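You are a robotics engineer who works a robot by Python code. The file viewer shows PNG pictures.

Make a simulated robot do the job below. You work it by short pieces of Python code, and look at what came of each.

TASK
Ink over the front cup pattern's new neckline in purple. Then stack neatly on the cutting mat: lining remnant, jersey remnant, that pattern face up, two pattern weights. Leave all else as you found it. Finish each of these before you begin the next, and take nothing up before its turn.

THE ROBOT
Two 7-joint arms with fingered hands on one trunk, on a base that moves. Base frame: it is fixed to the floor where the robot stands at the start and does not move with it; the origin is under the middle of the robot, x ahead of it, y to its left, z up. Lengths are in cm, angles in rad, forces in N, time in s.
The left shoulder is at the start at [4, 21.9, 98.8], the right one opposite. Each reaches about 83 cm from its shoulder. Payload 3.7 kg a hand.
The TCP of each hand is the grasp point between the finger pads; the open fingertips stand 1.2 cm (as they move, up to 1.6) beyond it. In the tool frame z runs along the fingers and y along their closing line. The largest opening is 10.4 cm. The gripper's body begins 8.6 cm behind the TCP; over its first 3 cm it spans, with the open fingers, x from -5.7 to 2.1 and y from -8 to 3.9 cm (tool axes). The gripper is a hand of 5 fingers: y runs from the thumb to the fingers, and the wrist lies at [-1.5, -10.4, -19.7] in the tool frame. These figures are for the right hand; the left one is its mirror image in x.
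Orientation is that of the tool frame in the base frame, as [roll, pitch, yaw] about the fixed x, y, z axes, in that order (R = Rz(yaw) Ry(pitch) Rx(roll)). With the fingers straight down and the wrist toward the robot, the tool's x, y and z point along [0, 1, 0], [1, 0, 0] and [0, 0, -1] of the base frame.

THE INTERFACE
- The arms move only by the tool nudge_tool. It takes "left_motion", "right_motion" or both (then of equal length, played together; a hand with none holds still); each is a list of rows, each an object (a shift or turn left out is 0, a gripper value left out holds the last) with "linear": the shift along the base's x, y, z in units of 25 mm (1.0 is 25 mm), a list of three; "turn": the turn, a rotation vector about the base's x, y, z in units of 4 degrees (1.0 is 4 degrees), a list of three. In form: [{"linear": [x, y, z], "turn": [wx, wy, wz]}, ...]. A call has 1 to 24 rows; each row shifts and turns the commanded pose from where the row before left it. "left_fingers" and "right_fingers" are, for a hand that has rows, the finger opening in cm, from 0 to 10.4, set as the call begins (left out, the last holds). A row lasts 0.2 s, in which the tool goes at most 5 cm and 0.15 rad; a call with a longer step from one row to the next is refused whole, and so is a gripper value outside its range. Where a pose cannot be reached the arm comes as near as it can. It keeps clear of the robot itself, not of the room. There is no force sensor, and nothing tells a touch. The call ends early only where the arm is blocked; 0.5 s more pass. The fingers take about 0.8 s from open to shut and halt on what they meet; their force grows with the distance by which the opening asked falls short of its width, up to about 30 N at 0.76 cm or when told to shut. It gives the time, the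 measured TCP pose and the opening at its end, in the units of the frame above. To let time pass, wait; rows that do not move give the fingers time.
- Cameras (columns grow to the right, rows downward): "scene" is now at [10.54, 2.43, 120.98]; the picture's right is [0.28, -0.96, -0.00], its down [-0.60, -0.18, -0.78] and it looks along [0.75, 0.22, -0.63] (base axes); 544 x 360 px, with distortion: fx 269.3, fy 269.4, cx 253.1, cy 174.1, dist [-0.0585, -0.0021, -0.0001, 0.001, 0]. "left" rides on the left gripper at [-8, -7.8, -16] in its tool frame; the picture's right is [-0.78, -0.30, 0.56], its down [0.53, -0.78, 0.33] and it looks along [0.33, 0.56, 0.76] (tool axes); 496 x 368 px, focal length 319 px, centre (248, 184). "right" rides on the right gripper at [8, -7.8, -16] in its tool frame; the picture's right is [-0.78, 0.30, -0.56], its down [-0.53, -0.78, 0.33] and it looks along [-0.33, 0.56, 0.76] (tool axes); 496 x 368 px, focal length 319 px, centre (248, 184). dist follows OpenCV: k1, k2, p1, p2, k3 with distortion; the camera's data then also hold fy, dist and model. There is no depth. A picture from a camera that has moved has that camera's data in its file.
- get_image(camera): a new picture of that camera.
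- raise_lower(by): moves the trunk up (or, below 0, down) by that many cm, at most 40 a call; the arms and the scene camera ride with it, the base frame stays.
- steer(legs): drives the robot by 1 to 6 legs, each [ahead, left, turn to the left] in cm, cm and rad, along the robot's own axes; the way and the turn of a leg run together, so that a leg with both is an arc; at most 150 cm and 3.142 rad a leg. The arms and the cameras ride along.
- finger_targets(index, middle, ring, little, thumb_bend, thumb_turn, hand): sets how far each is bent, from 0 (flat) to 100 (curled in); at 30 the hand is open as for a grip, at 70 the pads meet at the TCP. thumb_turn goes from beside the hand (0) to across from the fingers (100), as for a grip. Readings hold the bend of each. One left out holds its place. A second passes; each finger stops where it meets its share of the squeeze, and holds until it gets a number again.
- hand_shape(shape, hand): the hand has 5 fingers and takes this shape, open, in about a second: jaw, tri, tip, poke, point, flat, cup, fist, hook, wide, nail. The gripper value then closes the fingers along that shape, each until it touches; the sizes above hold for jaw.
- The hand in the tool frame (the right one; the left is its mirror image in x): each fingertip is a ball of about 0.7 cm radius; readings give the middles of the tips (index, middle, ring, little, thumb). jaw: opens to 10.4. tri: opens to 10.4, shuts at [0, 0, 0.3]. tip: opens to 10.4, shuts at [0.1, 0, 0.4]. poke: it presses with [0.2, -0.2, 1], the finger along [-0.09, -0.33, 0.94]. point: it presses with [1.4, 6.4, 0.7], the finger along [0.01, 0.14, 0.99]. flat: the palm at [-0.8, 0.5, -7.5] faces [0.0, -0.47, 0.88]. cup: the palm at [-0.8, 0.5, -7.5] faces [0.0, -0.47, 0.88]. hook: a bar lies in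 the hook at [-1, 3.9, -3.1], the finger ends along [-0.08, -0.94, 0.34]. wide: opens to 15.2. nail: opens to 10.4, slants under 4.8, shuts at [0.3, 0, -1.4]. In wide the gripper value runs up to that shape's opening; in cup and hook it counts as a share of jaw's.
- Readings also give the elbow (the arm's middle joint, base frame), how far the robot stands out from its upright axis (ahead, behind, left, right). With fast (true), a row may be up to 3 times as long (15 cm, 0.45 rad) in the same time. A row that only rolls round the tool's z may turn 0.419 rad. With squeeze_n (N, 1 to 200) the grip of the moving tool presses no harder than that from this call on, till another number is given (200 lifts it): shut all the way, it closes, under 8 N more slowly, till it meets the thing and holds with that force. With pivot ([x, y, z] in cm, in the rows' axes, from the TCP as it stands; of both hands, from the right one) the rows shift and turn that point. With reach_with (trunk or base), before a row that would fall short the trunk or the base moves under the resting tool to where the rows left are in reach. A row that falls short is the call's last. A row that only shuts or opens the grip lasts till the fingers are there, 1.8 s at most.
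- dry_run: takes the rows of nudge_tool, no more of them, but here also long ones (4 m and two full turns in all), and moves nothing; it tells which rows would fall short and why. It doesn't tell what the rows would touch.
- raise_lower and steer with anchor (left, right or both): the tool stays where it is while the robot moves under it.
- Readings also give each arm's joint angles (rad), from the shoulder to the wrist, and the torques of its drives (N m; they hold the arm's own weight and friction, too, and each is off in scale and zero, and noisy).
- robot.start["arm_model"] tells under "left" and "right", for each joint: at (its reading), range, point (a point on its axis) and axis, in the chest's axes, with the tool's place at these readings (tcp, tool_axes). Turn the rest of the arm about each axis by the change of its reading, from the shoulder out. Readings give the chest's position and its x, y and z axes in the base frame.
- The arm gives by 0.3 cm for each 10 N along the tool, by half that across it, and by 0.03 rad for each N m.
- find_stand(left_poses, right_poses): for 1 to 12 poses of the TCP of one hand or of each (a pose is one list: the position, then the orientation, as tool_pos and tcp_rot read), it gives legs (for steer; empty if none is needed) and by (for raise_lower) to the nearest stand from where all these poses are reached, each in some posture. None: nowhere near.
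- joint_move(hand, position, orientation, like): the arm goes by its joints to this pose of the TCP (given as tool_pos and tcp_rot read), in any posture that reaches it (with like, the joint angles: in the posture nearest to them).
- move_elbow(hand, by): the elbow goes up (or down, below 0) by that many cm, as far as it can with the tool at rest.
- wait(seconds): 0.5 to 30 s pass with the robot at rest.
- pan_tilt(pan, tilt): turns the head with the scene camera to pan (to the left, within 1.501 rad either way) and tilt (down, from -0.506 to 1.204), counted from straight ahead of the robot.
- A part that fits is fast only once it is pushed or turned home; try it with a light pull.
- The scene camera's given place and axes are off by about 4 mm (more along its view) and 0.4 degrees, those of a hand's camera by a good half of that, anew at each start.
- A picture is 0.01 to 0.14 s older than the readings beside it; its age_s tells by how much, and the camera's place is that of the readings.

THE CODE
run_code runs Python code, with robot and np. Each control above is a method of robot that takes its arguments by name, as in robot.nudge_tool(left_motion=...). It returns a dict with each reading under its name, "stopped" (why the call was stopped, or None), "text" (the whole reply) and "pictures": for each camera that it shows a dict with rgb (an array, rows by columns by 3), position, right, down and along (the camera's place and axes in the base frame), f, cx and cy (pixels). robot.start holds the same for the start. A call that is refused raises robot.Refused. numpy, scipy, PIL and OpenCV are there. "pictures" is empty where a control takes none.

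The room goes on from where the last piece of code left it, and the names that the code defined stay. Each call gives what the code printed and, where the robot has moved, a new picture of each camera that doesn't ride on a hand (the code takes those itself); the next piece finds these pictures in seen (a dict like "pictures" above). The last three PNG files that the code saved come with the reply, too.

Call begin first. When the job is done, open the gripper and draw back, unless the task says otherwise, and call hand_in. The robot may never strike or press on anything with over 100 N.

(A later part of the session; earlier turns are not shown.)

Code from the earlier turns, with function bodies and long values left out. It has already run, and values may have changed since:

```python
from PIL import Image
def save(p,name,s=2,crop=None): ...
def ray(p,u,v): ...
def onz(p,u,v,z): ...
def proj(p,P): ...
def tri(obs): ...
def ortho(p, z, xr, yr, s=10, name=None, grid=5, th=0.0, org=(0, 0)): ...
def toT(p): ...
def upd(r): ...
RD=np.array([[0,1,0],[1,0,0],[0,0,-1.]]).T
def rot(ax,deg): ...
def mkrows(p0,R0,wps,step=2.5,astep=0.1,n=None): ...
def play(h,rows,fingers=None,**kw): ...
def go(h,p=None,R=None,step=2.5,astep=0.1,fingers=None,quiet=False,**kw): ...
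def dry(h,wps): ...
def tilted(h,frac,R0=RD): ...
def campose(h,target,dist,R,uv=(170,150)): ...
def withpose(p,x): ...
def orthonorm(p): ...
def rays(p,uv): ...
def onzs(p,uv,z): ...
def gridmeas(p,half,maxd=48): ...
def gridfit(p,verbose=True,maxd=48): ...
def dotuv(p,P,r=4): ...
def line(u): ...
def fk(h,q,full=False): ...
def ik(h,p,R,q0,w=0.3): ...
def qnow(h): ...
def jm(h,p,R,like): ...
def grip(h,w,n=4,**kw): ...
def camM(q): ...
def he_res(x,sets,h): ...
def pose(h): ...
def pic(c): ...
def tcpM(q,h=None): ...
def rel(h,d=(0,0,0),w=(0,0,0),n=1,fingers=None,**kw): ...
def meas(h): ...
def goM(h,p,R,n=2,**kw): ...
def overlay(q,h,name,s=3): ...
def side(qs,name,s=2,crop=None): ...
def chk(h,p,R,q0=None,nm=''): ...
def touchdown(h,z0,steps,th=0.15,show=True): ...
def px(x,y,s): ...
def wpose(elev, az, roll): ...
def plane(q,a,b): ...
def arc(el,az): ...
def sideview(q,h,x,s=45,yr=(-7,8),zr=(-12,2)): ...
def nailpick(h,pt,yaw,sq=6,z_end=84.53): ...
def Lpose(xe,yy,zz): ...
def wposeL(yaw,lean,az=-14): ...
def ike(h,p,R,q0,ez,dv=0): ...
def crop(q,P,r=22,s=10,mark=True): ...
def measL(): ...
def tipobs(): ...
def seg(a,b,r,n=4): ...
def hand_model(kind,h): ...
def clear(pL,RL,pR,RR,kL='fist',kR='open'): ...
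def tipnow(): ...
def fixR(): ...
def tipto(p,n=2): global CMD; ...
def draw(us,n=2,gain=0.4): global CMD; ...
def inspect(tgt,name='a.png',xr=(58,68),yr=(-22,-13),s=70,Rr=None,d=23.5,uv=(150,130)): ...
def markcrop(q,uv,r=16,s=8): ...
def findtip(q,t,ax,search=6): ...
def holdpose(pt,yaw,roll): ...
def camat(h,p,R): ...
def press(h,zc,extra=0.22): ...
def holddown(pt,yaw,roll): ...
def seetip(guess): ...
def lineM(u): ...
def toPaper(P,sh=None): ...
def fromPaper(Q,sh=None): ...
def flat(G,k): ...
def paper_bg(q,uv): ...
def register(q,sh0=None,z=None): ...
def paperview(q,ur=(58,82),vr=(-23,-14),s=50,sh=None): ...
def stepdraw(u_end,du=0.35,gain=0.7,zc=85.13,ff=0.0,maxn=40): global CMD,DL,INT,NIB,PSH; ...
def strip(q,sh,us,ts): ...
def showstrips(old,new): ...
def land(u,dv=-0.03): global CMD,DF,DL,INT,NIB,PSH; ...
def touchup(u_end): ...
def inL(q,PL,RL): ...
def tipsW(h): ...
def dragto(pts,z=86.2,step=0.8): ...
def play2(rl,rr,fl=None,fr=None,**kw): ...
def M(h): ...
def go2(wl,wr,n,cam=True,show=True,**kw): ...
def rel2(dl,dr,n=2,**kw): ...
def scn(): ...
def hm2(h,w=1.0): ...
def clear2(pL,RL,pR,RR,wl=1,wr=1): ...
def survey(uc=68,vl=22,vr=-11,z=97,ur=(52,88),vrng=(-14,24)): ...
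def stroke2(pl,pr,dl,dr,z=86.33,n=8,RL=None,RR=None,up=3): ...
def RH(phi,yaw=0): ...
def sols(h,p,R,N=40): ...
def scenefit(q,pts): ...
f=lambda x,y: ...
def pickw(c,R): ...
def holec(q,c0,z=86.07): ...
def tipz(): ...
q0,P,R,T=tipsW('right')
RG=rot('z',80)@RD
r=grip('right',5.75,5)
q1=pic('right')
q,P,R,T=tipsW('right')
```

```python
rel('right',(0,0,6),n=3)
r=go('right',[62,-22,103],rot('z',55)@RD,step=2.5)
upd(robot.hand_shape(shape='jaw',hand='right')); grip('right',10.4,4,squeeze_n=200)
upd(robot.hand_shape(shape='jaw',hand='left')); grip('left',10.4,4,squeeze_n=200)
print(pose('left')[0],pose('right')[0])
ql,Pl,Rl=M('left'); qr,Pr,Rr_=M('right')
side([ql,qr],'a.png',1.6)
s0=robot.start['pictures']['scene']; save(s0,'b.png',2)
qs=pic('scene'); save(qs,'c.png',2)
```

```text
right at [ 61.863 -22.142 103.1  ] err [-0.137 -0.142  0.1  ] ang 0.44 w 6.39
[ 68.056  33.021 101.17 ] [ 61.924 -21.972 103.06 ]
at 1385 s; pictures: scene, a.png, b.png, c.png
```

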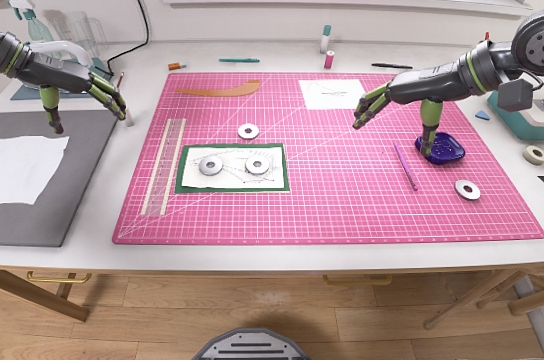

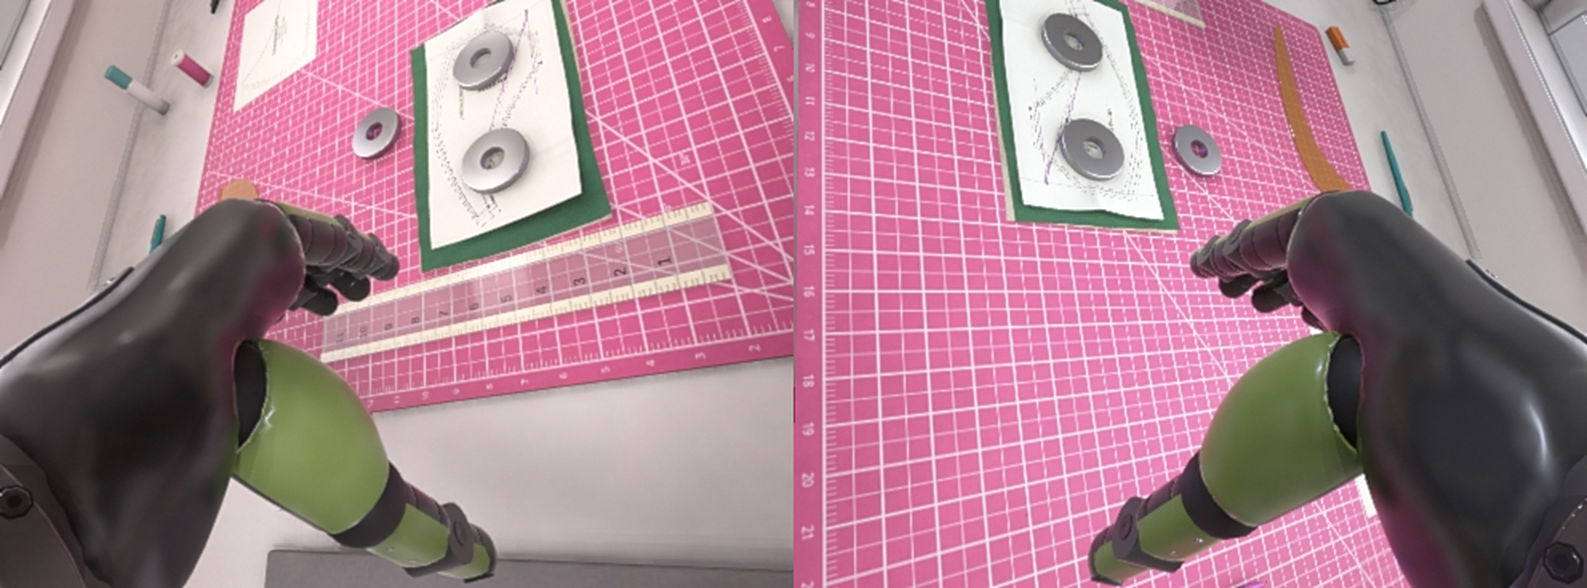

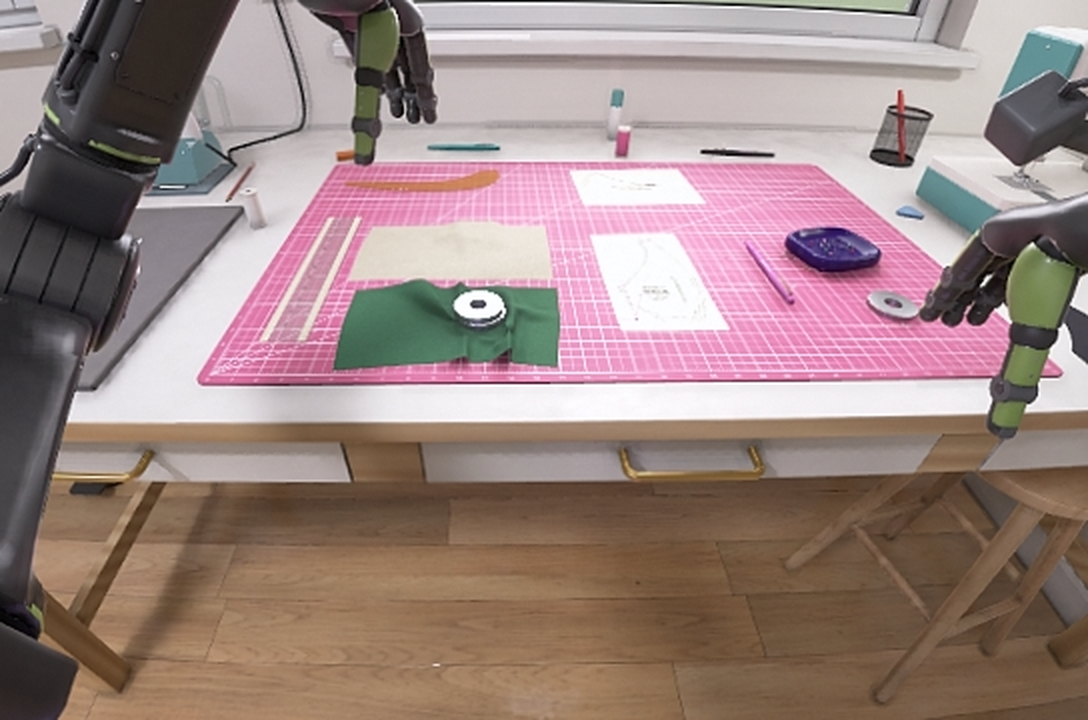

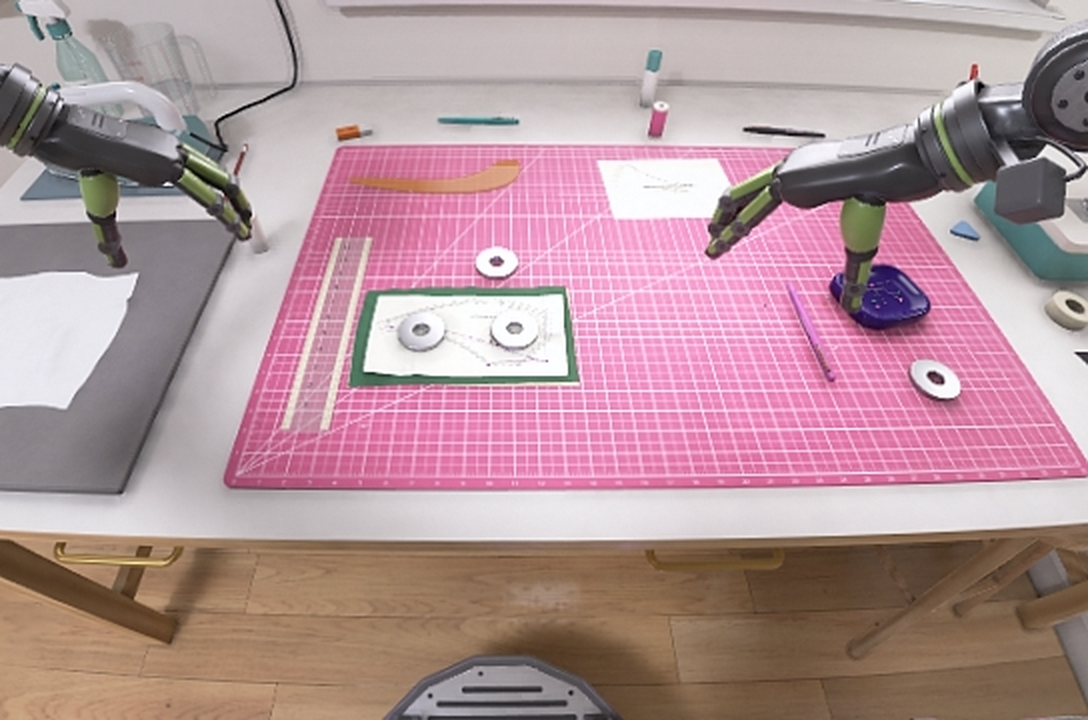

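```python
r=go('right',[68,-40,99],rot('z',55)@RD,step=2.5)
q,P,R=M('right'); save(q,'a.png',2)
im1=ortho(q,85.3,(68,82),(-38,-26),40,grid=2)
ims=[im1]
for k in ['right','scene']:
    try:
        p=toT(robot.start['pictures'][k]); ims.append(ortho(p,85.3,(68,82),(-38,-26),40,grid=2))
    except Exception as e: print(k,e)
Image.fromarray(np.hstack(ims)).save('b.png')
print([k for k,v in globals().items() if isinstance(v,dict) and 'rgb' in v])
```

```text
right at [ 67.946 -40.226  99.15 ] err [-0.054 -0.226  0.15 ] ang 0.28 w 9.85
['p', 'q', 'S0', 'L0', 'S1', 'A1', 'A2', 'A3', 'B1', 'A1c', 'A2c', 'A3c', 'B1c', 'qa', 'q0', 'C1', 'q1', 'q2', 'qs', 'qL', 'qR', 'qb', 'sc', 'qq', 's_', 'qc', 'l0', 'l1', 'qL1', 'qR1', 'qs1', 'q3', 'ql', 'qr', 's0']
at 1389 s; pictures: scene, a.png, b.png
```

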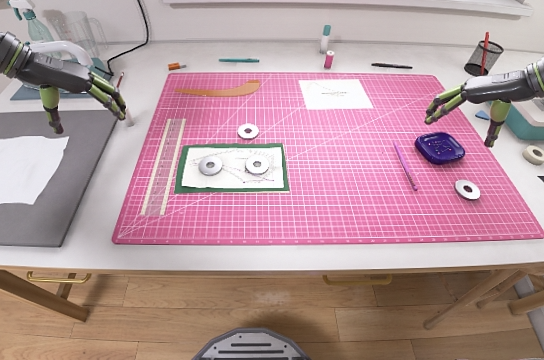

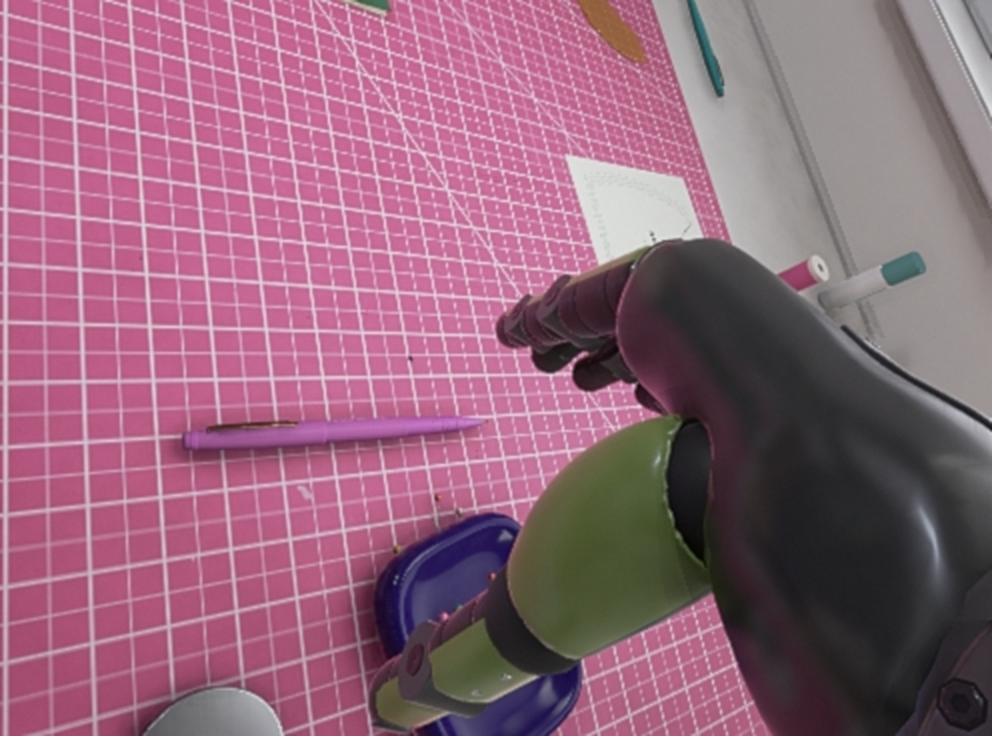

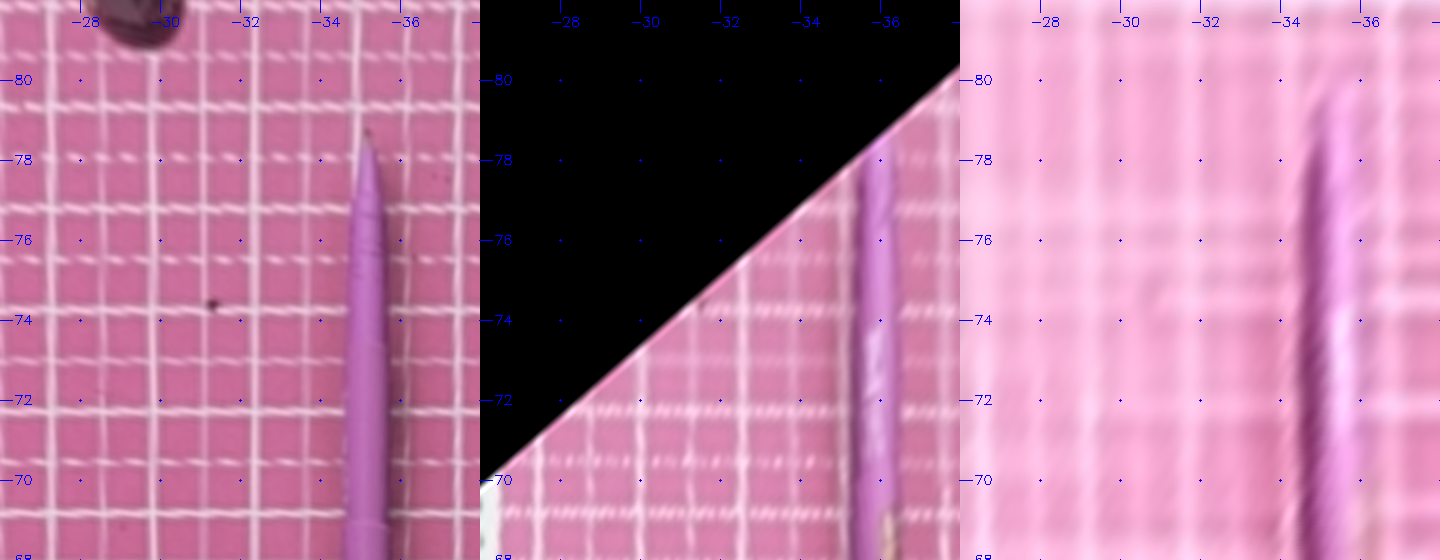

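```python
p=toT(robot.start['pictures']['right'])
Image.fromarray(np.hstack([ortho(q,85.4,(64,82),(-50,-33),35,grid=2),ortho(p,85.4,(64,82),(-50,-33),35,grid=2)])).save('a.png')
r=go('right',[56,-32,106],rot('z',40)@RD,step=2.5)
pl,Rl=pose('left')
r=go('left',[57,33,107],rot('z',-45)@RD,step=2.5)
upd(robot.wait(seconds=3))
qs=pic('scene'); save(qs,'b.png',2)
ortho(qs,85.8,(56,88),(-14,28),25,'c.png',grid=0)
```

```text
right at [ 56.028 -31.87  105.89 ] err [ 0.028  0.13  -0.11 ] ang 0.31 w 9.85
left at [ 56.955  33.098 107.09 ] err [-0.045  0.098  0.09 ] ang 0.39 w 9.39
at 1398 s; pictures: scene, a.png, b.png, c.png
```

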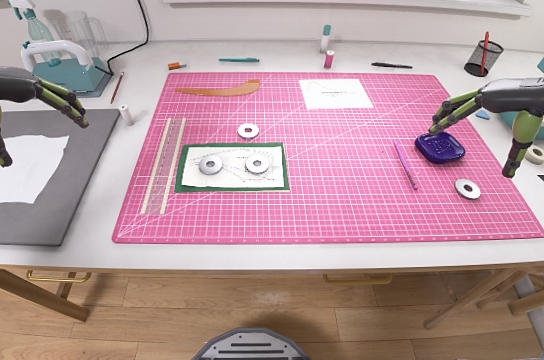

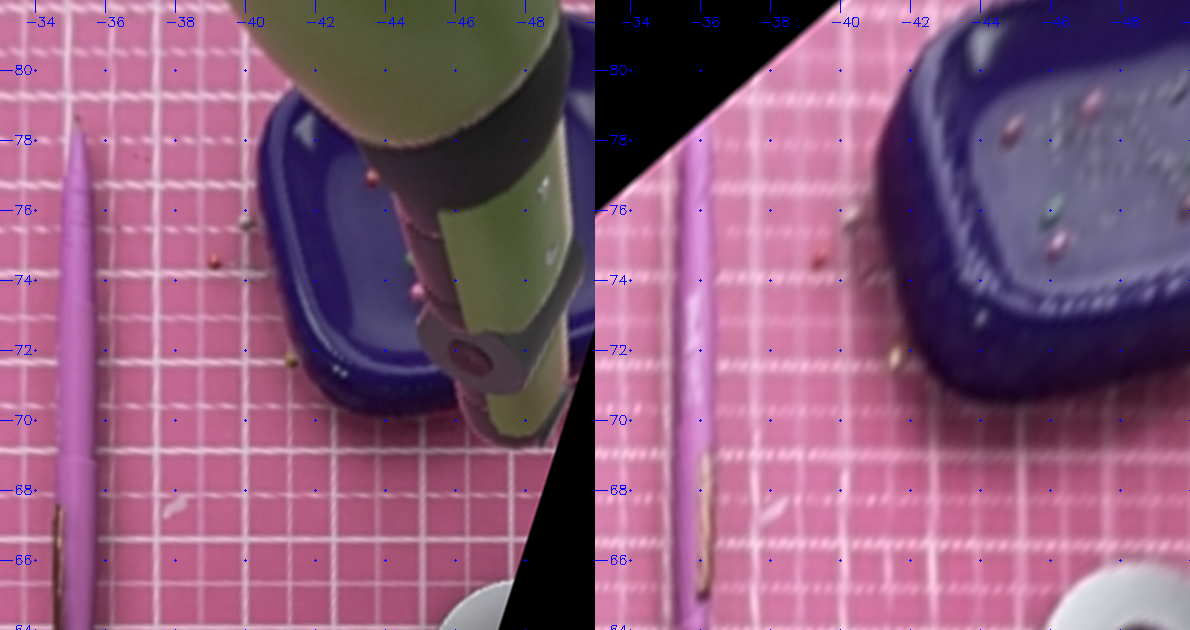

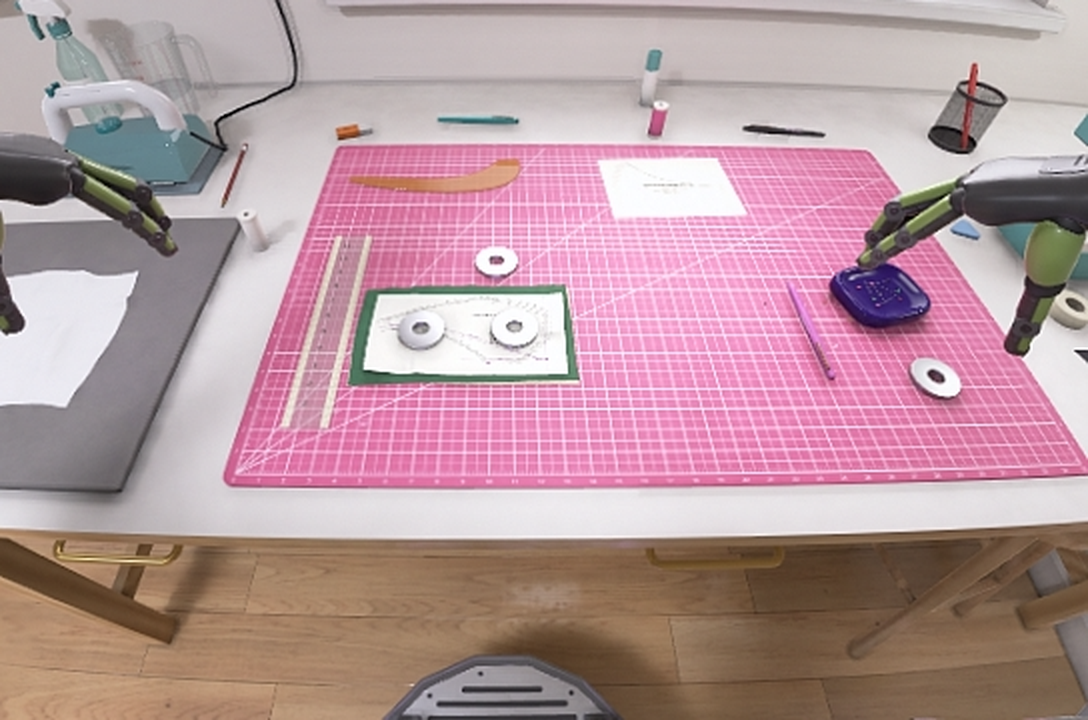

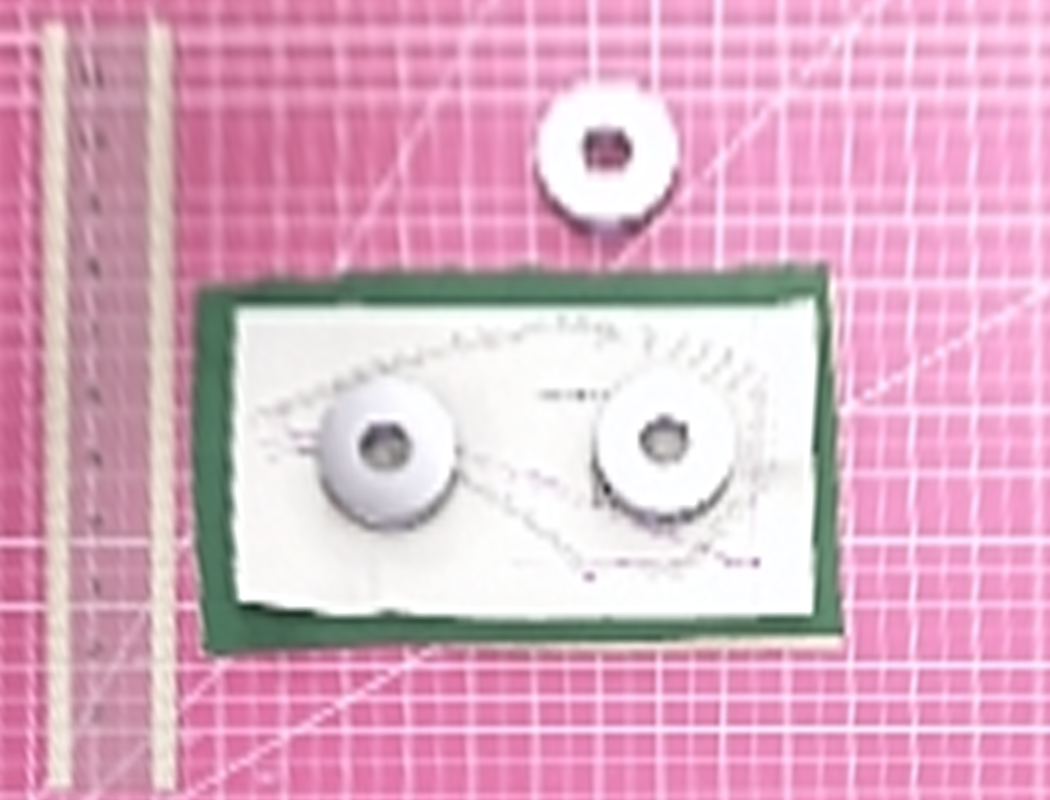

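Request:
hand_in()

```text
Handed in.
```

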